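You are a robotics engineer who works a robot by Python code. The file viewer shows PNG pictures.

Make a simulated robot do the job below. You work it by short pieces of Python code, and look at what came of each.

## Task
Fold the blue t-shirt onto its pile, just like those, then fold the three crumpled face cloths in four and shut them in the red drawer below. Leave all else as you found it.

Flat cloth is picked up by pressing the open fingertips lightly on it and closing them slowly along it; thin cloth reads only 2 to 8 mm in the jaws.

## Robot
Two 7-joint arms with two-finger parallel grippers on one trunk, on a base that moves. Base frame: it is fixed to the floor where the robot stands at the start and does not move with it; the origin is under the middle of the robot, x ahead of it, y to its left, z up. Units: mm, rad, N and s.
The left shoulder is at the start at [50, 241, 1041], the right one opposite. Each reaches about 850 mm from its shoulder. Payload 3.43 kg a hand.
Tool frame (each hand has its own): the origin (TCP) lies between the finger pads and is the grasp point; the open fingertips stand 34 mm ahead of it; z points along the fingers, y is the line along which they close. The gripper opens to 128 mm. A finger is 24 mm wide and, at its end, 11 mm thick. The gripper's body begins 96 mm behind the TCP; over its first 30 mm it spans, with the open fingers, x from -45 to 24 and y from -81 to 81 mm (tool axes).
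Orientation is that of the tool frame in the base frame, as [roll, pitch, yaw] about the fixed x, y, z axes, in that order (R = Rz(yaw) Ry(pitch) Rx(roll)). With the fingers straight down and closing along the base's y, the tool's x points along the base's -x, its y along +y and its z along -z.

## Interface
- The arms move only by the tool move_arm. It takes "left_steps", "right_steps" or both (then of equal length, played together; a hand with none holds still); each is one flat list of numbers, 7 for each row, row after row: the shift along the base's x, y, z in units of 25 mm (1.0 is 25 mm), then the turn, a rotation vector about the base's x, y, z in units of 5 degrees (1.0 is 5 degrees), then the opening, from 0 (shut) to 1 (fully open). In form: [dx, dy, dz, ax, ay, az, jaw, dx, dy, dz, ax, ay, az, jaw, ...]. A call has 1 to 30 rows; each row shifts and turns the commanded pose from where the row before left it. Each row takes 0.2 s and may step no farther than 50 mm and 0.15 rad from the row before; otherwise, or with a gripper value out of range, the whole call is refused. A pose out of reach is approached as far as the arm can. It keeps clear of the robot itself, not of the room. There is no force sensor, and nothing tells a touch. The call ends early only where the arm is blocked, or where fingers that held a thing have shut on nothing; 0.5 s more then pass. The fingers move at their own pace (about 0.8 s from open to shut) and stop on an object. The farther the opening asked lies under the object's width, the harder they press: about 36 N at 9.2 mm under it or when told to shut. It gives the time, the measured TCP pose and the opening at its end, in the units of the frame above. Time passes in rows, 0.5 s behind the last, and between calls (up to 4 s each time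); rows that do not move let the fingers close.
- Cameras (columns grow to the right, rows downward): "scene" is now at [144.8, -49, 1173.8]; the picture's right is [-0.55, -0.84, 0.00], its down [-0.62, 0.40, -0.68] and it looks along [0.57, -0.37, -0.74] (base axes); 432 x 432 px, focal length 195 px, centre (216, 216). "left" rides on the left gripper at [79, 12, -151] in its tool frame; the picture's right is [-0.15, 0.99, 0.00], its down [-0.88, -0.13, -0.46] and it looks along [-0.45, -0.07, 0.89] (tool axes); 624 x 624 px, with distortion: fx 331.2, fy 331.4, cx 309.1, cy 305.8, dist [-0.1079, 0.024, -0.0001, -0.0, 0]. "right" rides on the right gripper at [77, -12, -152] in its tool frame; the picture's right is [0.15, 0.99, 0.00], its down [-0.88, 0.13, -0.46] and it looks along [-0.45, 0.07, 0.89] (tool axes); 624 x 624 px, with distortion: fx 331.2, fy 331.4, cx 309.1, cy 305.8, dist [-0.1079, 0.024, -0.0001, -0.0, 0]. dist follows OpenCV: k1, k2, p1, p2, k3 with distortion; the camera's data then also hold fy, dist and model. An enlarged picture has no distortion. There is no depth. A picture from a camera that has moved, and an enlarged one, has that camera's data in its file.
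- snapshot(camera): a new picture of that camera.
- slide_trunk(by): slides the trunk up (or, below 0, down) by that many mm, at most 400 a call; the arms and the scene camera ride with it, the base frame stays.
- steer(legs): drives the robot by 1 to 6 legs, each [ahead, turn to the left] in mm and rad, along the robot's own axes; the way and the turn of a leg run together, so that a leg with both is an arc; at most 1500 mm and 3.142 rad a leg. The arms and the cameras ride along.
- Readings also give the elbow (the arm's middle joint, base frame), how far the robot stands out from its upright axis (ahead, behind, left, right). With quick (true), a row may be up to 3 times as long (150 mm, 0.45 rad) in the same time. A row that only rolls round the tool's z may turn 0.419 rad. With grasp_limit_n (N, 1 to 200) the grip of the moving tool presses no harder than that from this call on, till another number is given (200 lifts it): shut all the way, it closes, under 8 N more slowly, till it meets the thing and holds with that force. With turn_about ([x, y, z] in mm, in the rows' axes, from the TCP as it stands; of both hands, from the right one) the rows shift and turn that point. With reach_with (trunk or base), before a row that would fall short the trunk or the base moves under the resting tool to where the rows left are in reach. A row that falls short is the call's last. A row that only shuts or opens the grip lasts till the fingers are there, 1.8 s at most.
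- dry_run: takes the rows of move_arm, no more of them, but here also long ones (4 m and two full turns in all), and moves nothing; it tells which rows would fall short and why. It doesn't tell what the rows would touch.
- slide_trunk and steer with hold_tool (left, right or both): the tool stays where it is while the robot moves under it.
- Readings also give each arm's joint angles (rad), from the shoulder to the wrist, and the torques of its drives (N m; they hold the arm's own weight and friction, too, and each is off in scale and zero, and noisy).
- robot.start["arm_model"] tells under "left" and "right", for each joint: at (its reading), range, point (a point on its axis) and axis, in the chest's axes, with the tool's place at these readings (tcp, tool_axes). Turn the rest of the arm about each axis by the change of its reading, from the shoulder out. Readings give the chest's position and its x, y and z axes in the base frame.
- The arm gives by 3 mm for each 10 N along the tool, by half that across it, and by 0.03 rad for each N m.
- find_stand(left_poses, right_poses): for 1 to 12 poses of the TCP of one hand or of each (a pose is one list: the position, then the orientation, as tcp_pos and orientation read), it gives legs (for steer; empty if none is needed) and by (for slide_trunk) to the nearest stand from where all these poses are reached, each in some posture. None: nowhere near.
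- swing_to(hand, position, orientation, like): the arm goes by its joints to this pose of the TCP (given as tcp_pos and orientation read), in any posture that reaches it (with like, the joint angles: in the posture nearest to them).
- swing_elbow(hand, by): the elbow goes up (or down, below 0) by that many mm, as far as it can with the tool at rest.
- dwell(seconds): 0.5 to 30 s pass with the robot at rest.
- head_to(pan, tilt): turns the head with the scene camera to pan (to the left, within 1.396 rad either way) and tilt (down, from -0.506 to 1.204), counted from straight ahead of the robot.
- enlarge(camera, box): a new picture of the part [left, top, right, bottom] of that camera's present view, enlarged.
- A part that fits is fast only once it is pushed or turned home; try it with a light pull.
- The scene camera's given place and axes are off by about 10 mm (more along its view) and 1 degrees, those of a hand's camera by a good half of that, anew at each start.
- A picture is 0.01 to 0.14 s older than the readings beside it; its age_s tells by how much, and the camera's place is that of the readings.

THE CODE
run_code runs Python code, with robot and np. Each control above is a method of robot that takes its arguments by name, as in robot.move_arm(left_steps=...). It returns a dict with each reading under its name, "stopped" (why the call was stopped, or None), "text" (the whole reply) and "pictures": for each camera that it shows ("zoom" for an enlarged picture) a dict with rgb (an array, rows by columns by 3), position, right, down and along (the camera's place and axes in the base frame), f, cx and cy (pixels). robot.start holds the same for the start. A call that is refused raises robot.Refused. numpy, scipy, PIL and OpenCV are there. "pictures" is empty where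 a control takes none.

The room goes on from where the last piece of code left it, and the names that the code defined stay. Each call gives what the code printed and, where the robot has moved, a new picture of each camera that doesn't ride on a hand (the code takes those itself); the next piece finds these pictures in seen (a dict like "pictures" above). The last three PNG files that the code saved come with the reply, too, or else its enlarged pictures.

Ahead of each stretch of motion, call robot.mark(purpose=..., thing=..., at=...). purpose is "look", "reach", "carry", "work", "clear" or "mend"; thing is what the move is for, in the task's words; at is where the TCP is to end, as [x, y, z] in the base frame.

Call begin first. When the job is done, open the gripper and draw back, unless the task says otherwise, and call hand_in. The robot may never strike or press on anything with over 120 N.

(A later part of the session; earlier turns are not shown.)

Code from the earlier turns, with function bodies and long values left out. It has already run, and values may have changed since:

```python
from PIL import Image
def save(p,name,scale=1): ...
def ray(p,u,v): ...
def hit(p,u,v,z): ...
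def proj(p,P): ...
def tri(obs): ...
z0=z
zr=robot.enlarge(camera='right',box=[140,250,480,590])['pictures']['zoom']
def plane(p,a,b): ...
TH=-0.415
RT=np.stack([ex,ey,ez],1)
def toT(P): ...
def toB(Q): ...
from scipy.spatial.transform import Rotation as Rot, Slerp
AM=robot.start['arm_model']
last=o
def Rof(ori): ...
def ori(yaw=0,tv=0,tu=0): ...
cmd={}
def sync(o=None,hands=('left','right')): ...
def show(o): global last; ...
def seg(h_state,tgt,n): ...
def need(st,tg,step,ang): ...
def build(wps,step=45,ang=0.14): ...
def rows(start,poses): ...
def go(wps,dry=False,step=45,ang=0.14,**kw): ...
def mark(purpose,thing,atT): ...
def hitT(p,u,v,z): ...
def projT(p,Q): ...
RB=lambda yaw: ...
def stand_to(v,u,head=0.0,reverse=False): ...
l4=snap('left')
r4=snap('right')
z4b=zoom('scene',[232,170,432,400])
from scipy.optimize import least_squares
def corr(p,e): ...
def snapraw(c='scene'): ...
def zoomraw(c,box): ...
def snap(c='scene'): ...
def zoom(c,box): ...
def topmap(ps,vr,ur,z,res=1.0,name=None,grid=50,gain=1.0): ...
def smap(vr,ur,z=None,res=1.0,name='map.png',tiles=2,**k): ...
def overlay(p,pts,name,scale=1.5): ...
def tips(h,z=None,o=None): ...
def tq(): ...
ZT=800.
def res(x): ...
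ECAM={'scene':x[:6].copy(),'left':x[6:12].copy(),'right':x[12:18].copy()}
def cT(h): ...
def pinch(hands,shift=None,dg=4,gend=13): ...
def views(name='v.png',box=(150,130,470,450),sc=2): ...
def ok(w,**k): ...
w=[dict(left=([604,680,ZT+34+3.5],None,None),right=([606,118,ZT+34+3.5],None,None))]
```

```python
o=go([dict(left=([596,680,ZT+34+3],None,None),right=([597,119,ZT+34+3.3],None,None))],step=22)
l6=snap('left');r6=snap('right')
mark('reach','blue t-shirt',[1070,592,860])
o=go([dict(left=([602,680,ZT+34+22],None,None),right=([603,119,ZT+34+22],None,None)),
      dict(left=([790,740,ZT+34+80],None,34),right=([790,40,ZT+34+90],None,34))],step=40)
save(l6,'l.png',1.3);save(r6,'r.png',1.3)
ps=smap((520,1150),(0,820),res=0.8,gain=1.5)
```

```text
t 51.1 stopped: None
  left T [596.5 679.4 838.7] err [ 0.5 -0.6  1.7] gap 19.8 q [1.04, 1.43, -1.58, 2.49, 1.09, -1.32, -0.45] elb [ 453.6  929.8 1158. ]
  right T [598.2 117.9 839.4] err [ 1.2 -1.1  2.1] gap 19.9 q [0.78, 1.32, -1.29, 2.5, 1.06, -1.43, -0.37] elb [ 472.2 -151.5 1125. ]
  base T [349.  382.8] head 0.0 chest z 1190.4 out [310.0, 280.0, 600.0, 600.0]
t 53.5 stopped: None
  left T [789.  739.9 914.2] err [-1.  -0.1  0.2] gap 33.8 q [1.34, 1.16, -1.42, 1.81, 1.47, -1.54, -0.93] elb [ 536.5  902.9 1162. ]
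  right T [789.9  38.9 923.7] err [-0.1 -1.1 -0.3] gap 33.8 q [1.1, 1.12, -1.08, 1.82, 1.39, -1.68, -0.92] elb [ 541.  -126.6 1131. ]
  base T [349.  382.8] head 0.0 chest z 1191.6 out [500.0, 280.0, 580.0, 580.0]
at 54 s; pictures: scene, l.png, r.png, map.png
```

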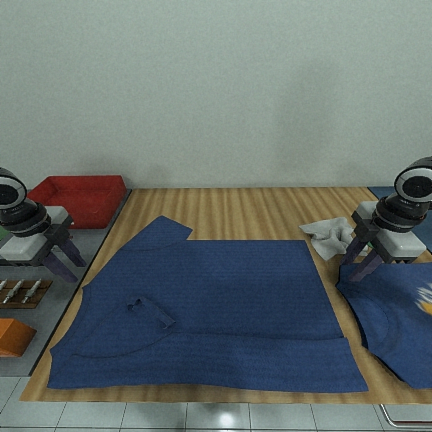

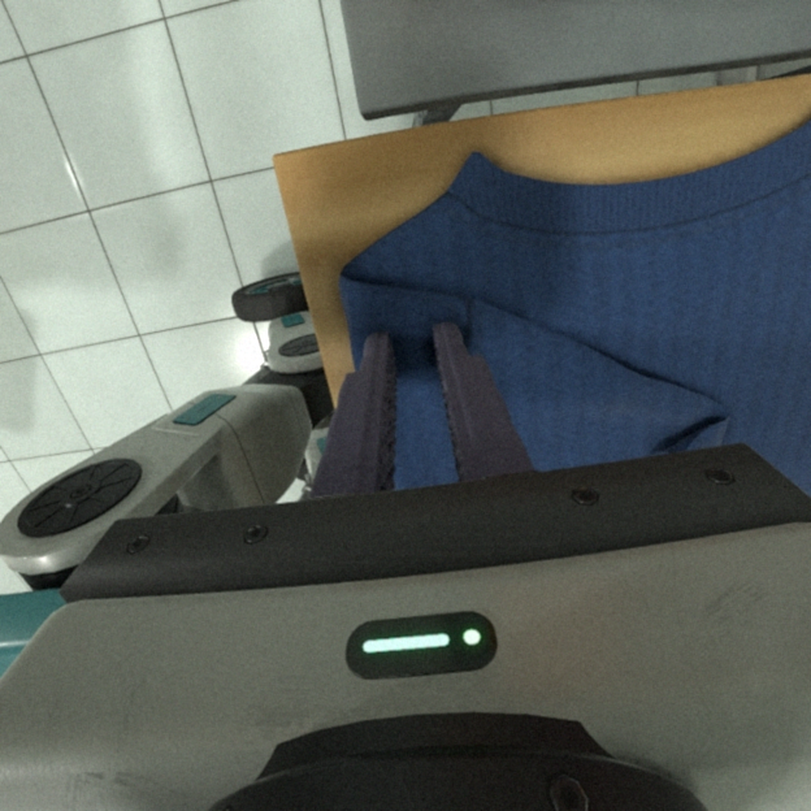

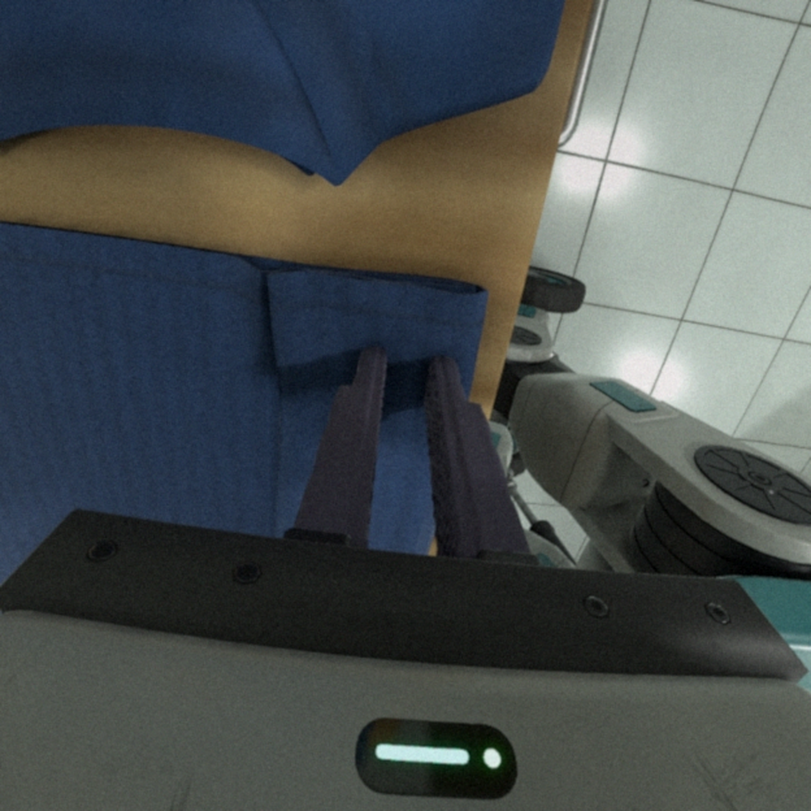

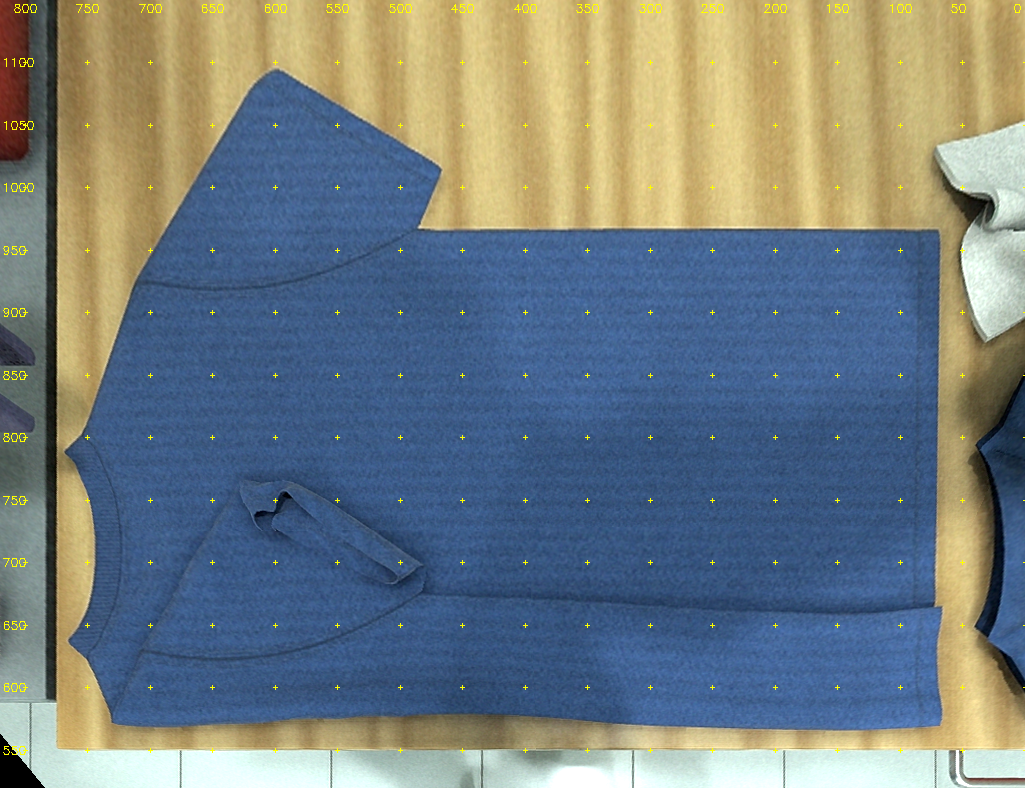

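```python
mark('look','blue t-shirt',cT('left'))
o=robot.head_to(pan=0,tilt=1.15); show(o)
s=snap(); save(s,'s.png',2); print(toT(s['position']))
for vv in (400,415,431): print(vv,[hitT(s,216,vv,z)[0]-349 for z in (1150,1050,900,780)])
```

```text
t 54.8 stopped: None
  left T [789.  739.9 914.1] err [-1.  -0.1  0.1] gap 33.8 q [1.34, 1.16, -1.42, 1.81, 1.47, -1.54, -0.93] elb [ 536.5  902.9 1162. ]
  right T [789.9  38.9 923.7] err [-0.1 -1.1 -0.3] gap 33.8 q [1.1, 1.12, -1.08, 1.82, 1.39, -1.68, -0.92] elb [ 541.  -126.6 1131. ]
  base T [349.  382.8] head 0.0 chest z 1191.6 out [500.0, 280.0, 580.0, 580.0]
[ 494.9  371.5 1299.6]
400 [np.float64(93.49296388398227), np.float64(58.48362249814562), np.float64(5.969610419390847), np.float64(-36.04159924361312)]
415 [np.float64(86.82175431437219), np.float64(47.35186593493461), np.float64(-11.852966634221673), np.float64(-59.21683268954672)]
431 [np.float64(80.04492433180872), np.float64(36.04386835982979), np.float64(-29.957715598138464), np.float64(-82.75898276451312)]
at 55 s; pictures: scene, s.png
```

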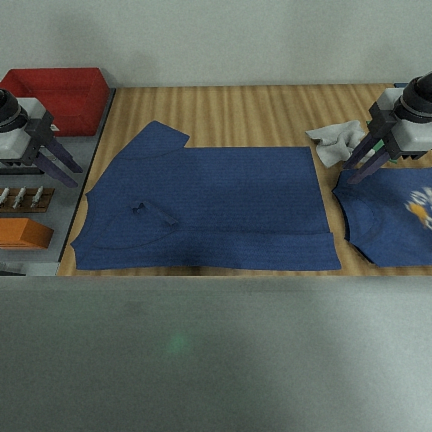

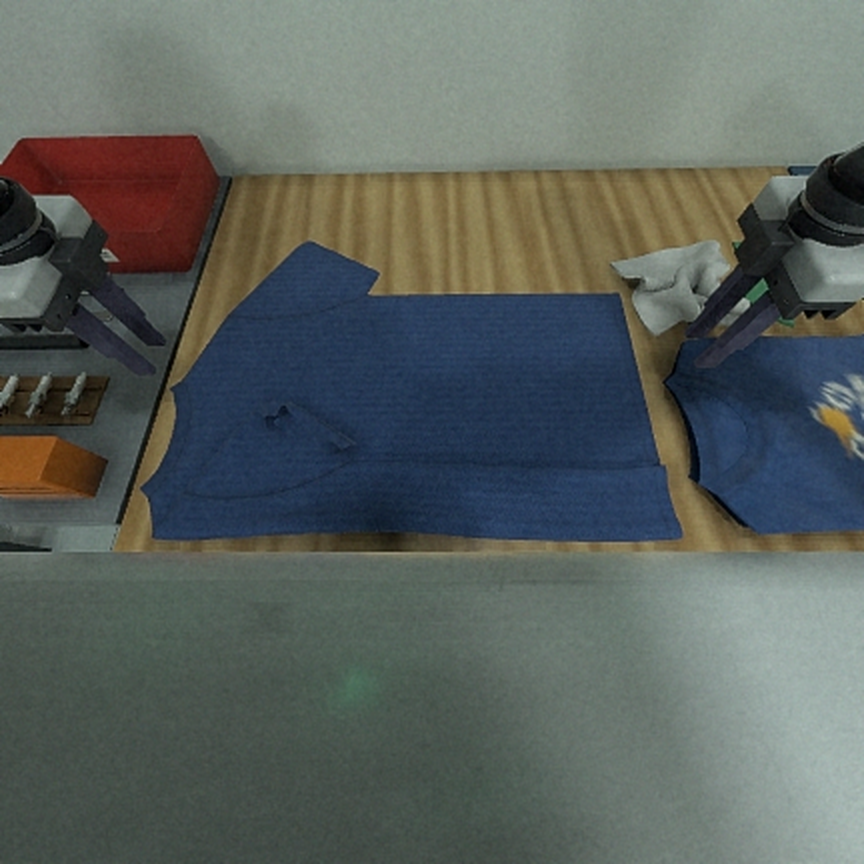

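```python
def torobot(p,vb,ub,hd):
    M=Rot.from_euler('z',-(TH+hd)).as_matrix();q=dict(p)
    q['position']=M@(p['position']-toB([vb,ub,0]))
    for k in('right','down','along'): q[k]=M@p[k]
    return q
a=torobot(corr(l4,ECAM['left']),259.9,383.6,.019);b=torobot(l6,349,382.8,0)
print('hip',tri([(a,141/1.5,540/1.5),(b,81/1.3,497/1.3)]))
print('badge',tri([(a,245/1.5,465/1.5),(b,204/1.3,409/1.3)]))
print('knee',tri([(a,341/1.5,405/1.5),(b,305/1.3,345/1.3)]))
a=torobot(corr(r4,ECAM['right']),259.9,383.6,.019);b=torobot(r6,349,382.8,0)
print('hip',tri([(a,785/1.5,570/1.5),(b,760/1.3,478/1.3)]))
print('teal front',tri([(a,722/1.5,648/1.5),(b,730/1.3,578/1.3)]))
def PB(Q,R): return [float(v) for v in toB(Q)]+[float(v) for v in R.as_euler('xyz')]
print(robot.find_stand(left_poses=[PB([1069,598,834],ori(-90))],right_poses=[PB([945,86,834],ori(90))])['text'])
```

```text
hip (array([-52.2, 182.7, 729.4]), [1.6, 1.6])
badge (array([  9.5, 186.1, 594.4]), [2.3, 2.3])
knee (array([ 35. , 122.5, 242. ]), [2.4, 2.4])
hip (array([ -42.3, -191.3,  736.3]), [0.7, 0.7])
teal front (array([ 107.4, -224.1,  877.1]), [1.4, 1.4])
legs: None
by: None
at 55 s; pictures: scene
```

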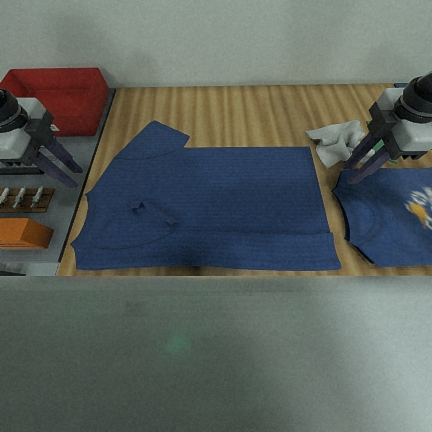

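```python
def fdir(R): return toT(R.as_matrix()[:,2])
def tcp(tip,R): return np.array(tip,float)-34*fdir(R)
def P(tip,R,g=None): return (tcp(tip,R),R,g)
RL=ori(-45,17,-17);RR=ori(90)
print(fdir(RL),toT(RL.as_matrix()[:,1]))
mark('reach','blue t-shirt',tcp([1066,600,805],RL))
w=[dict(left=P([1050,612,ZT+55],RL,33),right=P([935,80,ZT+60],RR,33)),
   dict(left=P([1066.5,600.5,ZT+22],RL,33),right=P([944,88,ZT+18],RR,33))]
if ok(w+[dict(left=P([1066.5,600.5,ZT+4],RL,33),right=P([944,88,ZT],RR,33))]):
    o=go(w,step=40)
def chk(z=None,name='v1.png',box=(150,130,470,450),sc=2,extra=[]):
    z=z or ZT+3;ims=[]
    for h in('left','right'):
        p=snap(h);im=overlay(p,tips(h,z)+list(extra),None,sc)[box[1]*sc:box[3]*sc,box[0]*sc:box[2]*sc];ims.append(im)
    im=np.hstack(ims).astype(float);Image.fromarray(np.clip(255*(im/255)**0.75,0,255).astype(np.uint8)).save(name)
chk()
```

```text
[ 0.3 -0.3 -0.9] [0.7 0.7 0. ]
9 rows every row is in reach
t 57.1 stopped: None
  left T [1056.3  609.8  853.5] err [-0.4 -0.5  0.4] gap 33.8 q [1.3, 0.29, -1.25, 0.44, 1.52, -1.11, -0.74] elb [ 691.7  697.  1115. ]
  right T [944.2  86.7 851.1] err [ 0.2 -1.3 -0.9] gap 33.8 q [1.21, 0.56, -1.19, 0.98, 1.22, -1.55, -1.2] elb [ 658.4   -3.8 1101. ]
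  base T [349.  382.8] head 0.0 chest z 1190.5 out [740.0, 280.0, 370.0, 460.0]
at 57 s; pictures: scene, v1.png
```

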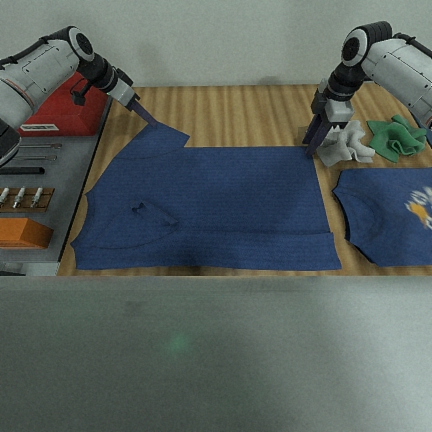

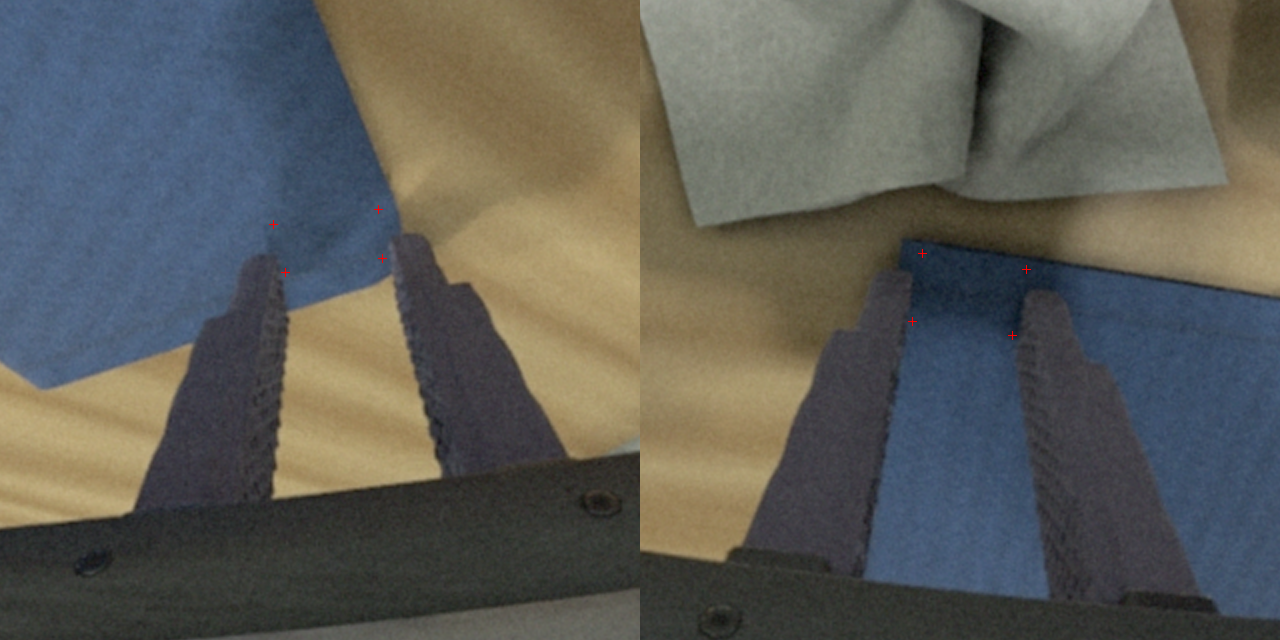

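```python
o=go([dict(left=P([1066,600,ZT+4.8],RL,33),right=P([944,88,ZT+0.3],RR,33),n=2)])
mark('work','blue t-shirt',cT('left'))
o=pinch(['left','right'],{'left':[-11,-11,0],'right':[-16,0,0]})
views('v1.png')
```

```text
t 58.5 stopped: None
  left T [1055.4  609.6  837.7] err [-0.8 -0.2  1.8] gap 32.8 q [1.28, 0.26, -1.23, 0.38, 1.53, -1.09, -0.78] elb [ 692.2  688.5 1109. ]
  right T [944.6  86.8 837.2] err [ 0.6 -1.2  2.9] gap 32.8 q [1.19, 0.54, -1.19, 0.95, 1.21, -1.52, -1.22] elb [ 658.7    0.6 1095. ]
  base T [349.  382.7] head 0.0 chest z 1190.5 out [740.0, 280.0, 360.0, 450.0]
t 60.8 stopped: None
  left T [1045.5  599.8  837.7] err [-0.6  0.2  1.8] gap 4.1 q [1.25, 0.34, -1.25, 0.58, 1.49, -1.08, -0.66] elb [ 683.9  712.2 1103. ]
  right T [930.7  87.1 837.5] err [ 1.4 -0.9  3.2] gap 5.0 q [1.17, 0.6, -1.21, 1.06, 1.23, -1.51, -1.16] elb [ 648.5  -15.9 1095. ]
  base T [349.  382.7] head 0.0 chest z 1191.9 out [730.0, 280.0, 390.0, 470.0]
at 61 s; pictures: scene, v1.png
```

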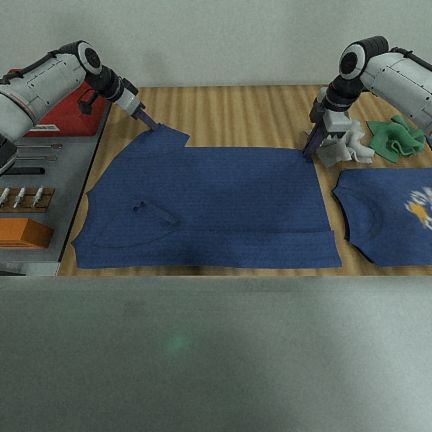

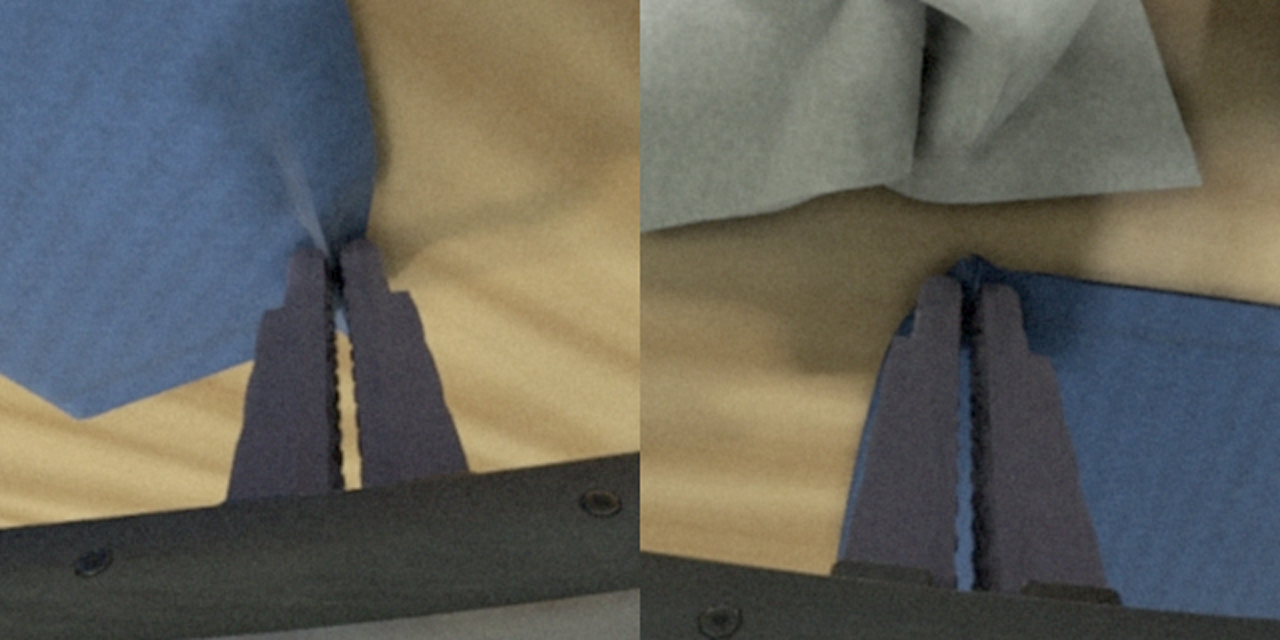

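```python
mark('work','blue t-shirt',[675,603,850])
w=[dict(left=P([1040,590,ZT+45],ori(-48,17,-17),0),right=P([926,88,ZT+15],ori(90),0)),
   dict(left=P([985,591,ZT+85],ori(-65,15,-12),0),right=P([908,88,ZT+28],ori(90,4),0)),
   dict(left=P([900,593,ZT+92],ori(-90,13,-10),0),right=P([875,88,ZT+32],ori(90,10),0)),
   dict(left=P([800,594,ZT+88],ori(-115,12,-10),0),right=P([838,88,ZT+29],ori(90,16),0)),
   dict(left=P([728,595,ZT+62],ori(-130,12,-12),0),right=P([815,88,ZT+21],ori(90,22),0)),
   dict(left=P([686,595,ZT+28],ori(-135,12,-12),0),right=P([803,88,ZT+12],ori(90,25),0))]
if ok(w):
    o=go(w,step=28)
    views('v1.png')
    ps=smap((540,1000),(20,800),res=0.65,gain=1.5)
```

```text
16 rows every row is in reach
t 64.9 stopped: None
  left T [678.3 601.6 860.9] err [-0.6 -0.5  0.4] gap 3.8 q [1.17, 1.26, -1.6, 2.41, 1.06, -1.12, -1.13] elb [ 502.6  915.3 1147. ]
  right T [788.8  86.6 842.2] err [ 0.1 -1.4 -0.6] gap 4.9 q [0.82, 1.21, -1.21, 2.15, 0.79, -1.18, -0.53] elb [ 498.7 -139.8 1109. ]
  base T [349.  382.8] head 0.0 chest z 1191.5 out [460.0, 280.0, 590.0, 590.0]
at 65 s; pictures: scene, v1.png, map.png
```

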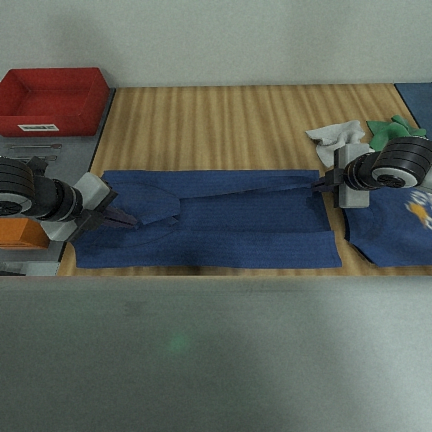

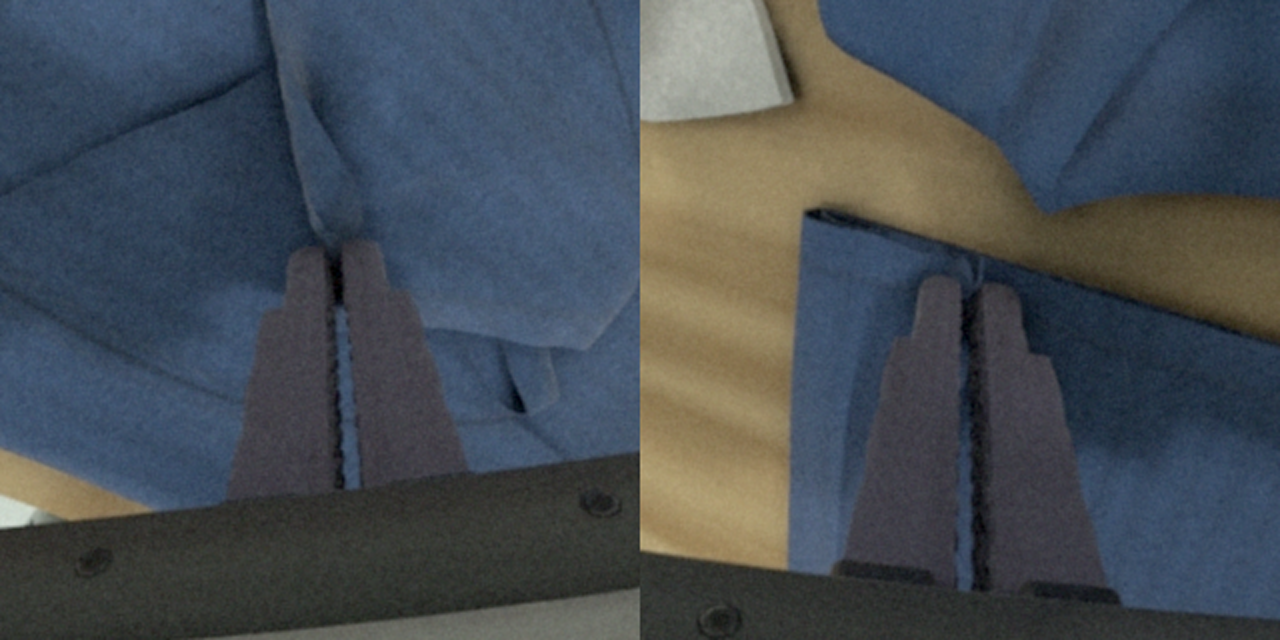

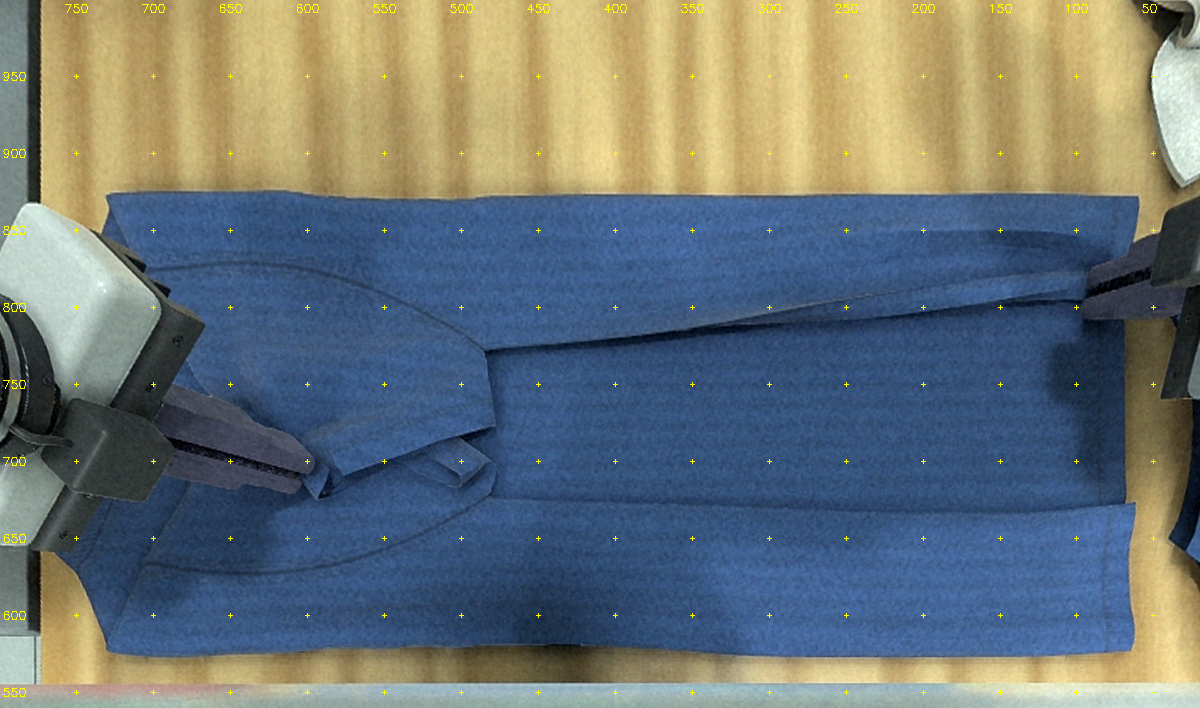

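```python
o=go([dict(left=P([667,595,ZT+17],ori(-135,12,-12),0),right=P([785,88,ZT+12],ori(90,22),0))],step=12)
mark('clear','blue t-shirt',[640,620,900])
o=go([dict(left=P([660,602,ZT+23],ori(-135,5,-5),32),right=P([773,88,ZT+15],ori(90,5),32),n=4)])
views('v1.png')
```

```text
t 66.0 stopped: None
  left T [659.2 601.6 850.2] err [-0.8 -0.5  0.7] gap 4.0 q [1.12, 1.29, -1.63, 2.46, 0.98, -1.1, -1.09] elb [ 493.8  918.  1145. ]
  right T [772.2  86.6 842.6] err [-0.  -1.4 -0.9] gap 5.0 q [0.82, 1.23, -1.2, 2.18, 0.84, -1.21, -0.54] elb [ 495.  -141.4 1113. ]
  base T [349.  382.8] head 0.0 chest z 1191.5 out [450.0, 280.0, 590.0, 590.0]
t 67.4 stopped: None
  left T [656.6 605.4 857.4] err [-0.4  0.5  0.7] gap 32.0 q [1.2, 1.16, -1.6, 2.4, 1.14, -1.33, -1.08] elb [ 529.8  903.3 1140. ]
  right T [770.4  87.1 848. ] err [ 0.3 -0.9 -0.9] gap 32.0 q [0.94, 1.09, -1.17, 1.97, 1.19, -1.47, -0.73] elb [ 535.4 -121.4 1103. ]
  base T [349.  382.8] head 0.0 chest z 1191.4 out [480.0, 280.0, 580.0, 580.0]
at 67 s; pictures: scene, v1.png
```

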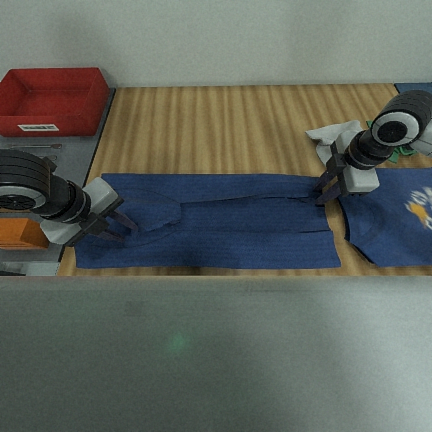

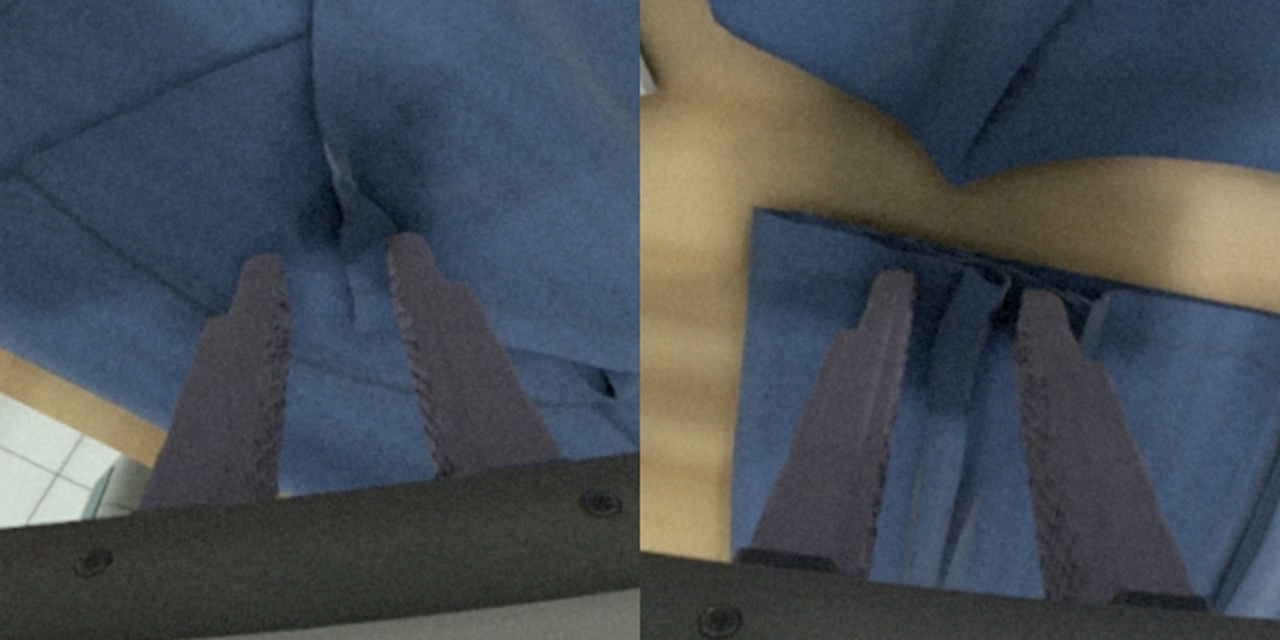

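```python
w=[dict(left=P([645,618,ZT+25],ori(-135,0,0),None),right=P([748,88,ZT+20],ori(90,0),None)),
   dict(left=P([650,650,ZT+70],ori(-125),None),right=P([740,80,ZT+55],ori(90),None)),
   dict(left=P([700,740,ZT+130],ori(-100),None),right=P([740,20,ZT+130],ori(90),None))]
if ok(w):
    o=go(w,step=25)
    ps=smap((540,1000),(20,800),res=0.65,gain=1.5)
    views('v1.png',box=(0,60,624,460),sc=1.2)
```

```text
7 rows every row is in reach
t 69.9 stopped: None
  left T [699.6 739.5 964.1] err [-0.4 -0.5  0.1] gap 32.0 q [1.41, 1.41, -1.37, 2.17, 1.58, -1.62, -1.0] elb [ 466.1  928.8 1184. ]
  right T [739.9  18.2 963.2] err [-0.1 -1.8 -0.8] gap 32.0 q [1.13, 1.3, -1.04, 2.01, 1.51, -1.71, -0.9] elb [ 494.6 -150.3 1158. ]
  base T [349.  382.8] head 0.0 chest z 1190.4 out [450.0, 280.0, 610.0, 600.0]
at 70 s; pictures: scene, map.png, v1.png
```

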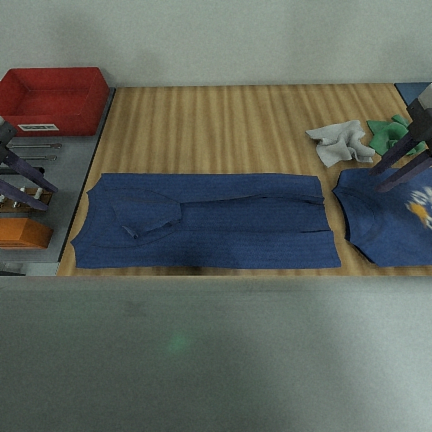

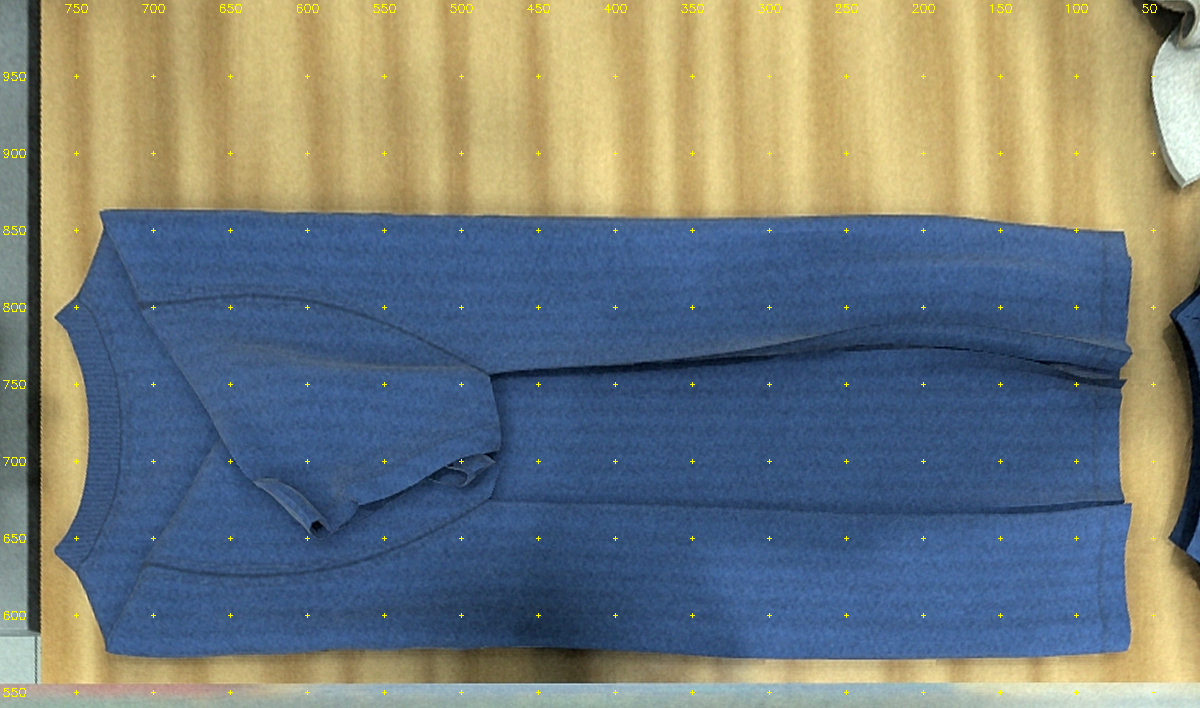

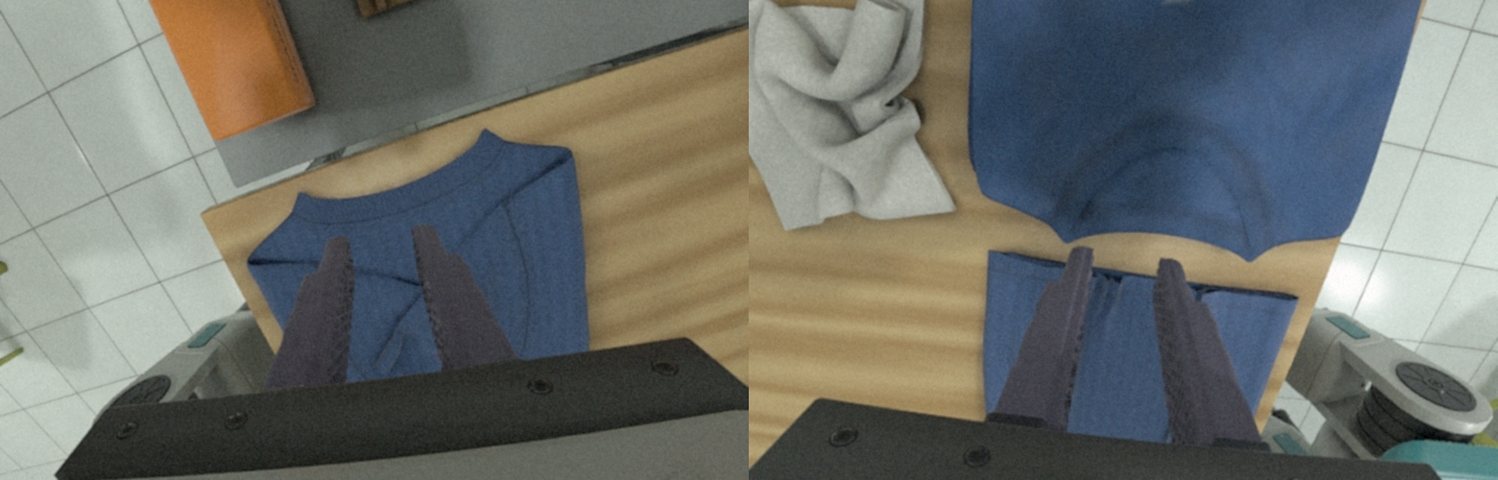

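```python
def fk(h,q):
    m=AM[h];Rm=np.eye(3);t=np.zeros(3);pts=[];axs=[]
    for i in range(7):
        a=np.array(m['axis'][i]);a=a/np.linalg.norm(a);p=np.array(m['point'][i])
        pts.append(Rm@p+t);axs.append(Rm@a)
        Ri=Rot.from_rotvec(a*(q[i]-m['at'][i])).as_matrix()
        t=t+Rm@(p-Ri@p);Rm=Rm@Ri
    return Rm@np.array(m['tcp'])+t,Rm@np.array(m['tool_axes']).T,np.array(pts),np.array(axs)
for h in('left','right'):
    p,M,pts,_=fk(h,last[h+'_joint angles']);b=last['robot x, y, heading']
    print(Rot.from_euler('z',b[2]).apply(p)+np.array(last['chest position']),last[h+'_tcp_pos'])
def inrobot(Q,R,st):
    v,u,hd,cz=st;Mz=Rot.from_euler('z',-hd,degrees=True)
    return Mz.apply(np.array(Q,float)-[v,u,cz]),(Mz*Rot.from_matrix(RT.T)*R).as_matrix()
def ik(h,Q,R,st,q0=None):
    p,M=inrobot(Q,R,st);rg=np.array(AM[h]['range']);q=np.array(q0 if q0 is not None else [1.2,.8,-1.3,1.6,1.3,-1.5,0.]);q=np.clip(q,rg[:,0]+.02,rg[:,1]-.02)
    def f(q):
        a,Mq,pts,_=fk(h,q)
        return np.r_[(a-p),Rot.from_matrix(Mq@M.T).as_rotvec()*300,0.01*(pts[3][2]-(pts[5][2]/2-20))]
    s=least_squares(f,q,bounds=(rg[:,0]+.01,rg[:,1]-.01),max_nfev=60)
    return s.x,np.linalg.norm(s.fun[:6])
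def segd(a,b,c,d):
    t=np.linspace(0,1,12)[:,None];A=a+(b-a)*t;B=c+(d-c)*t
    return np.linalg.norm(A[:,None]-B[None],axis=-1).min()
def caps(h,q):
    p,M,pts,_=fk(h,q);L=lambda *v:p+M@np.array(v,float)
    return [(pts[1],pts[3],55),(pts[3],pts[5],50),(pts[5],L(0,0,-130),52),(L(-10,-55,-115),L(-10,55,-115),36),(L(0,0,-96),L(0,0,30),18),(L(40,0,-165),L(85,0,-160),28)]
def test(L,Rr,st,q=(None,None),pr=True):
    ql,el=ik('left',L[0],L[1],st,q[0]);qr,er=ik('right',Rr[0],Rr[1],st,q[1])
    cl=min(segd(a[0],a[1],b[0],b[1])-a[2]-b[2] for a in caps('left',ql) for b in caps('right',qr))
    if pr: print(st,'errL %.0f errR %.0f clear %.0f'%(el,er,cl),np.round(ql,1),np.round(qr,1))
    return ql,qr
q=([1.2,.8,-1.3,1.6,1.3,-1.5,-2.3],None)
for st,u,hh,lean,tu in [((285,440,-45,1191),88,0,15,0),((285,440,-45,1191),200,120,15,0),((285,440,-45,1191),300,130,10,0),((285,440,-45,1191),400,130,10,0),
                     ((285,440,-20,1191),300,130,10,0),((285,440,0,1191),400,130,10,0),((285,440,15,1191),400,130,10,0),((285,440,15,1191),550,120,10,0),((285,440,15,1191),715,15,10,0),((285,440,15,1191),715,15,10,15),((320,490,10,1191),715,15,0,0),((320,490,10,1191),715,15,0,-15)]:
    print(u,end=' ');q=test(P([832,u,803+hh],ori(-180,lean,tu)),P([595,u,803+hh],ori(0,0,tu)),st,q)
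```

```text
[938.7 393.6 964.1] [938.4, 394.7, 964.1]
[ 683.  -282.2  962.9] [684.4, -281.7, 963.2]
88 (285, 440, -45, 1191) errL 0 errR 0 clear 63 [ 1.3  0.1 -1.5  0.9  1.1 -1.4 -1.6] [ 1.3  0.3 -1.6  1.5  1.3 -1.5  0.4]
200 (285, 440, -45, 1191) errL 0 errR 0 clear 63 [ 1.5  0.6 -1.5  1.6  1.2 -1.7 -1.4] [ 1.5  0.1 -1.5  1.6  1.5 -1.6  0.8]
300 (285, 440, -45, 1191) errL 0 errR 0 clear 86 [ 1.5  0.9 -1.4  1.8  1.4 -1.7 -1.5] [ 1.5 -0.1 -1.5  1.6  1.5 -1.7  1. ]
400 (285, 440, -45, 1191) errL 0 errR 4 clear 89 [ 1.4  1.3 -1.3  2.1  1.4 -1.7 -1.6] [ 1.6 -0.4 -1.6  1.5  1.6 -1.5  1.1]
300 (285, 440, -20, 1191) errL 0 errR 0 clear 84 [ 1.5  0.2 -1.5  1.3  1.3 -1.6 -1.7] [ 1.5  0.3 -1.5  2.   1.6 -1.7  1.3]
400 (285, 440, 0, 1191) errL 0 errR 0 clear 66 [ 1.5  0.  -1.5  1.2  1.3 -1.6 -2. ] [ 1.5  0.4 -1.5  2.1  1.6 -1.7  1.8]
400 (285, 440, 15, 1191) errL 6 errR 0 clear 38 [ 1.6 -0.4 -1.6  0.8  1.4 -1.5 -2.2] [ 1.5  0.7 -1.5  2.4  1.6 -1.7  2. ]
550 (285, 440, 15, 1191) errL 0 errR 0 clear 32 [ 1.5  0.  -1.5  1.2  1.3 -1.5 -2.3] [ 1.5  0.2 -1.5  1.9  1.5 -1.6  2. ]
715 (285, 440, 15, 1191) errL 0 errR 0 clear -12 [ 1.3  0.4 -1.5  1.2  1.3 -1.3 -2.6] [ 1.3 -0.4 -1.6  1.1  1.4 -1.5  1.7]
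715 (285, 440, 15, 1191) errL 0 errR 0 clear 9 [ 1.3  0.2 -1.5  1.2  1.  -1.5 -2.4] [ 1.3 -0.1 -1.7  1.5  1.3 -1.2  1.9]
715 (320, 490, 10, 1191) errL 0 errR 0 clear 37 [ 1.3  0.4 -1.5  1.3  1.4 -1.5 -2.5] [ 1.3 -0.3 -1.7  1.4  1.4 -1.5  1.9]
715 (320, 490, 10, 1191) errL 0 errR 37 clear 45 [ 1.3  0.5 -1.5  1.2  1.6 -1.3 -2.6] [ 1.2 -0.4 -1.6  1.2  1.2 -1.8  1.8]
at 70 s; pictures: none, as the robot has not moved
```

```python
C=lambda p,c='scene':corr(p,ECAM[c])
print('top shirt fold end',toT(tri([(C(z0),787/2,467/2),(C(zr,'right'),107/1.5,274/1.5)])[0]))
print('low shirt fold end',toT(tri([(C(z0),781/2,495/2),(C(zr,'right'),132/1.5,236/1.5)])[0]))
for z in (825,835,845): print(z,'far R',hitT(C(z0),605/2,228/2,z),hitT(C(z0),710/2,335/2,z),'far edge',hitT(C(z0),400/2,245/2,z),hitT(C(z4b),850/2.5,339/2.5,z))
print('chair foot',hitT(C(r4,'right'),912/1.5,514/1.5,0))
q=([1.2,.8,-1.3,1.6,1.3,-1.5,-2.3],None)
for st,u,hh,lean,tl,tr in [((275,480,-46,1191),92,0,18,0,0),((275,480,-46,1191),250,160,18,-5,5),((275,480,-46,1191),420,280,15,-15,15),((275,480,-20,1191),420,280,15,-15,15),((275,480,8,1191),420,280,15,-15,15),((275,480,8,1191),570,185,10,-15,10),((275,480,8,1191),715,15,5,-15,8)]:
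    print(u,end=' ');q=test(P([826,u,803+hh],ori(-180,lean,tl)),P([596,u,803+hh],ori(0,0,tr)),st,q)
```

```text
top shirt fold end [ 585.8 -306.   832.8]
low shirt fold end [ 581.3 -305.5  818. ]
825 far R [ 872.6 -309.8  825. ] [ 726.7 -325.1  825. ] far edge [ 874.2 -167.1  825. ] [ 858.7 -159.1  825. ]
835 far R [ 852.3 -301.   835. ] [ 710.5 -315.9  835. ] far edge [ 853.9 -162.3  835. ] [ 850.4 -148.6  835. ]
845 far R [ 832.  -292.2  845. ] [ 694.4 -306.7  845. ] far edge [ 833.5 -157.6  845. ] [ 842.  -138.1  845. ]
chair foot [-790.   459.3    0. ]
92 (275, 480, -46, 1191) errL 0 errR 0 clear 41 [ 1.3 -0.  -1.4  0.6  0.9 -1.4 -1.7] [ 1.3  0.2 -1.6  1.3  1.3 -1.5  0.3]
250 (275, 480, -46, 1191) errL 0 errR 0 clear 49 [ 1.5  0.7 -1.4  1.7  1.2 -1.7 -1.4] [ 1.6  0.1 -1.4  1.5  1.6 -1.7  0.7]
420 (275, 480, -46, 1191) errL 0 errR 0 clear 87 [ 2.3  1.4 -1.9  2.1  1.7 -1.6 -1.6] [ 1.7 -0.3 -1.2  1.4  1.9 -1.7  1. ]
420 (275, 480, -20, 1191) errL 0 errR 0 clear 87 [ 1.8  0.7 -1.4  1.7  1.5 -1.6 -1.7] [ 1.7  0.2 -1.2  1.8  1.9 -1.6  1.3]
420 (275, 480, 8, 1191) errL 0 errR 0 clear 87 [ 1.7 -0.1 -1.3  1.1  1.5 -1.5 -2.1] [ 1.8  0.8 -1.2  2.2  2.  -1.6  1.7]
570 (275, 480, 8, 1191) errL 0 errR 0 clear 90 [ 1.6  0.3 -1.4  1.4  1.6 -1.4 -2.3] [ 1.6  0.2 -1.4  2.   1.6 -1.6  1.9]
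715 (275, 480, 8, 1191) errL 0 errR 0 clear 81 [ 1.3  0.6 -1.4  1.2  1.5 -1.3 -2.7] [ 1.3 -0.2 -1.7  1.3  1.3 -1.3  1.8]
at 70 s; pictures: none, as the robot has not moved
```

```python
mark('reach','blue t-shirt',[826,92,860])
o=robot.steer(legs=[[-62,0],[0,-1.45],[-98,0],[0,0.647]]); sync(o); show(o)
RL=ori(-180,18);RR=ori(0)
print(np.degrees((RL*cmd['left'][1].inv()).as_rotvec()),np.degrees((RR*cmd['right'][1].inv()).as_rotvec()))
w=[dict(left=P([822,130,ZT+95],RL,40),right=P([570,80,ZT+100],RR,40)),
   dict(left=P([826,93,ZT+30],RL,40),right=P([592,93,ZT+26],RR,40))]
ok(w+[dict(left=P([826,93,ZT+4],RL,40),right=P([592,93,ZT],RR,40))])
```

```text
t 77.0 stopped: None
  left T [774.2 467.5 964.2] err [0. 0. 0.] gap 32.0 q [1.41, 1.41, -1.36, 2.17, 1.58, -1.63, -1.0] elb [ 756.   766.9 1184. ]
  right T [272.1 -51.7 963.1] err [0. 0. 0.] gap 32.0 q [1.13, 1.3, -1.04, 2.0, 1.51, -1.71, -0.9] elb [ -18.1   13.9 1158. ]
  base T [276.4 486.4] head -0.824 chest z 1190.5 out [460.0, 280.0, 610.0, 600.0]
[ -2.5 -18.1 -32.4] [  0.1  -0.1 -42.7]
11 rows every row is in reach
at 77 s; pictures: scene
```

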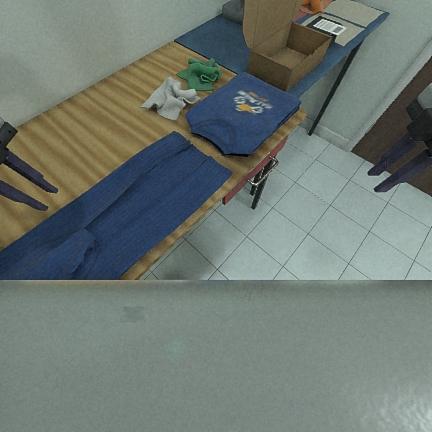

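```python
zp=zoom('scene',[160,0,400,240]);save(zp,'z.png',2)
o=go(w,step=45)
chk(ZT+5)
```

```text
t 79.4 stopped: None
  left T [815.9  93.6 862.7] err [0.4 0.6 0.4] gap 40.0 q [1.38, 0.06, -1.55, 0.7, 1.13, -1.41, -1.62] elb [ 693.5  385.3 1132. ]
  right T [592.6  92.6 860.5] err [ 0.6 -0.4  0.5] gap 40.0 q [1.2, 0.21, -1.32, 1.33, 1.18, -1.64, 0.24] elb [ 296.6   41.1 1084. ]
  base T [276.4 486.4] head -0.824 chest z 1190.0 out [700.0, 280.0, 300.0, 350.0]
at 79 s; pictures: scene, z.png, v1.png
```

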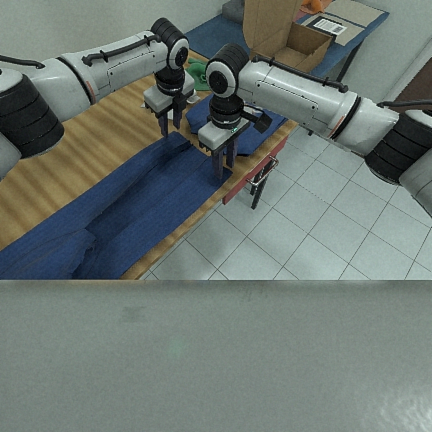

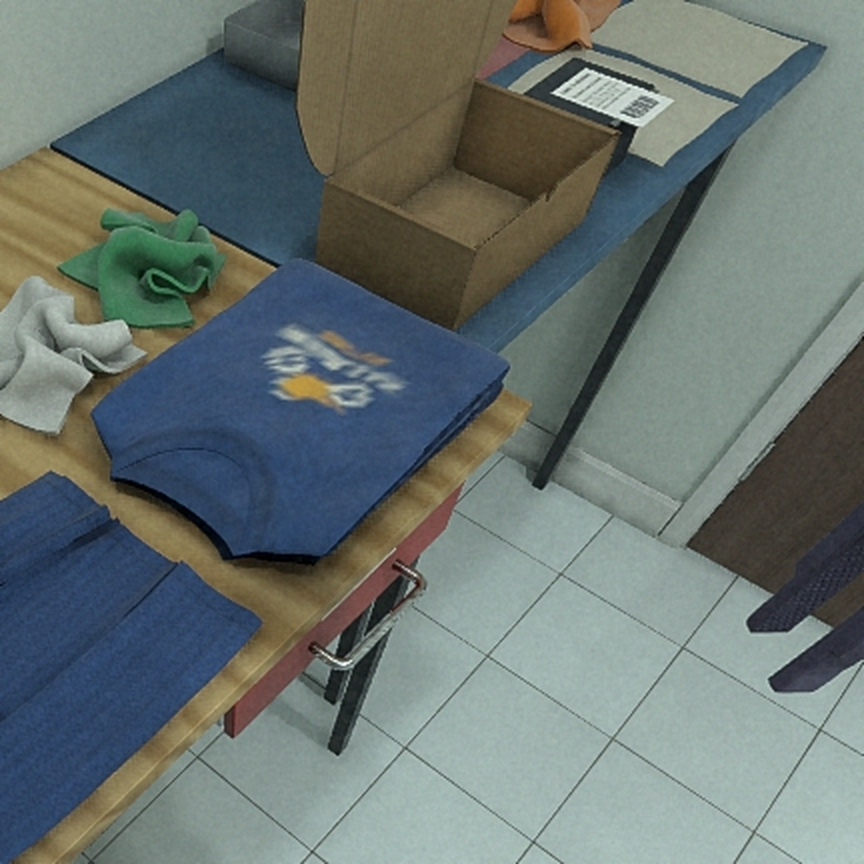

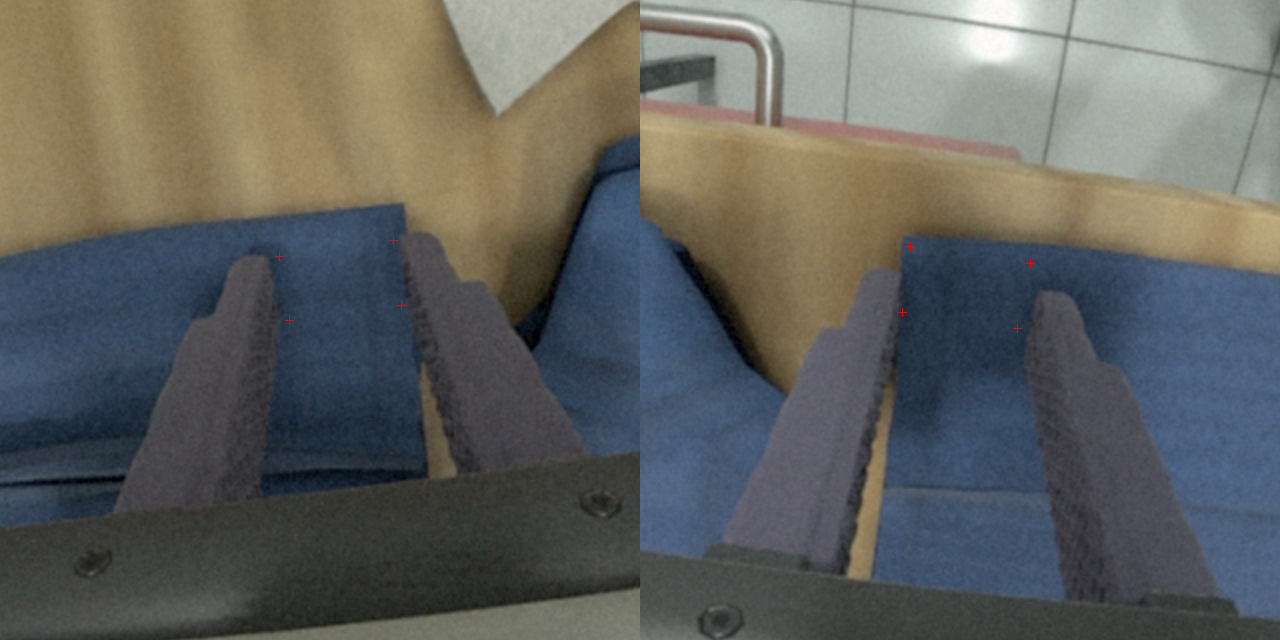

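```python
o=go([dict(left=P([831,95,ZT+5.5],RL,40),right=P([592,97,ZT+2],RR,40),n=2)])
mark('work','blue t-shirt',cT('left'))
o=pinch(['left','right'],{'left':[0,19,0],'right':[0,19,0]})
views('v1.png')
```

```text
t 80.5 stopped: None
  left T [820.3  95.  840.3] err [-0.2  0.   2.5] gap 40.0 q [1.34, 0.04, -1.55, 0.65, 1.11, -1.36, -1.64] elb [ 688.5  384.2 1120. ]
  right T [592.2  96.  839.8] err [ 0.2 -1.   3.8] gap 40.0 q [1.18, 0.2, -1.36, 1.31, 1.17, -1.59, 0.24] elb [ 295.8   42.9 1077. ]
  base T [276.4 486.4] head -0.824 chest z 1190.1 out [700.0, 280.0, 300.0, 350.0]
t 82.9 stopped: None
  left T [821.  112.1 840.1] err [ 0.5 -0.4  2.3] gap 4.2 q [1.35, 0.14, -1.59, 0.81, 1.13, -1.37, -1.57] elb [ 710.1  404.7 1122. ]
  right T [593.1 113.  840.2] err [ 1.1 -1.5  4.2] gap 8.2 q [1.17, 0.19, -1.36, 1.35, 1.15, -1.59, 0.29] elb [ 297.7   45.9 1074. ]
  base T [276.4 486.4] head -0.824 chest z 1190.1 out [690.0, 280.0, 330.0, 350.0]
at 83 s; pictures: scene, v1.png
```

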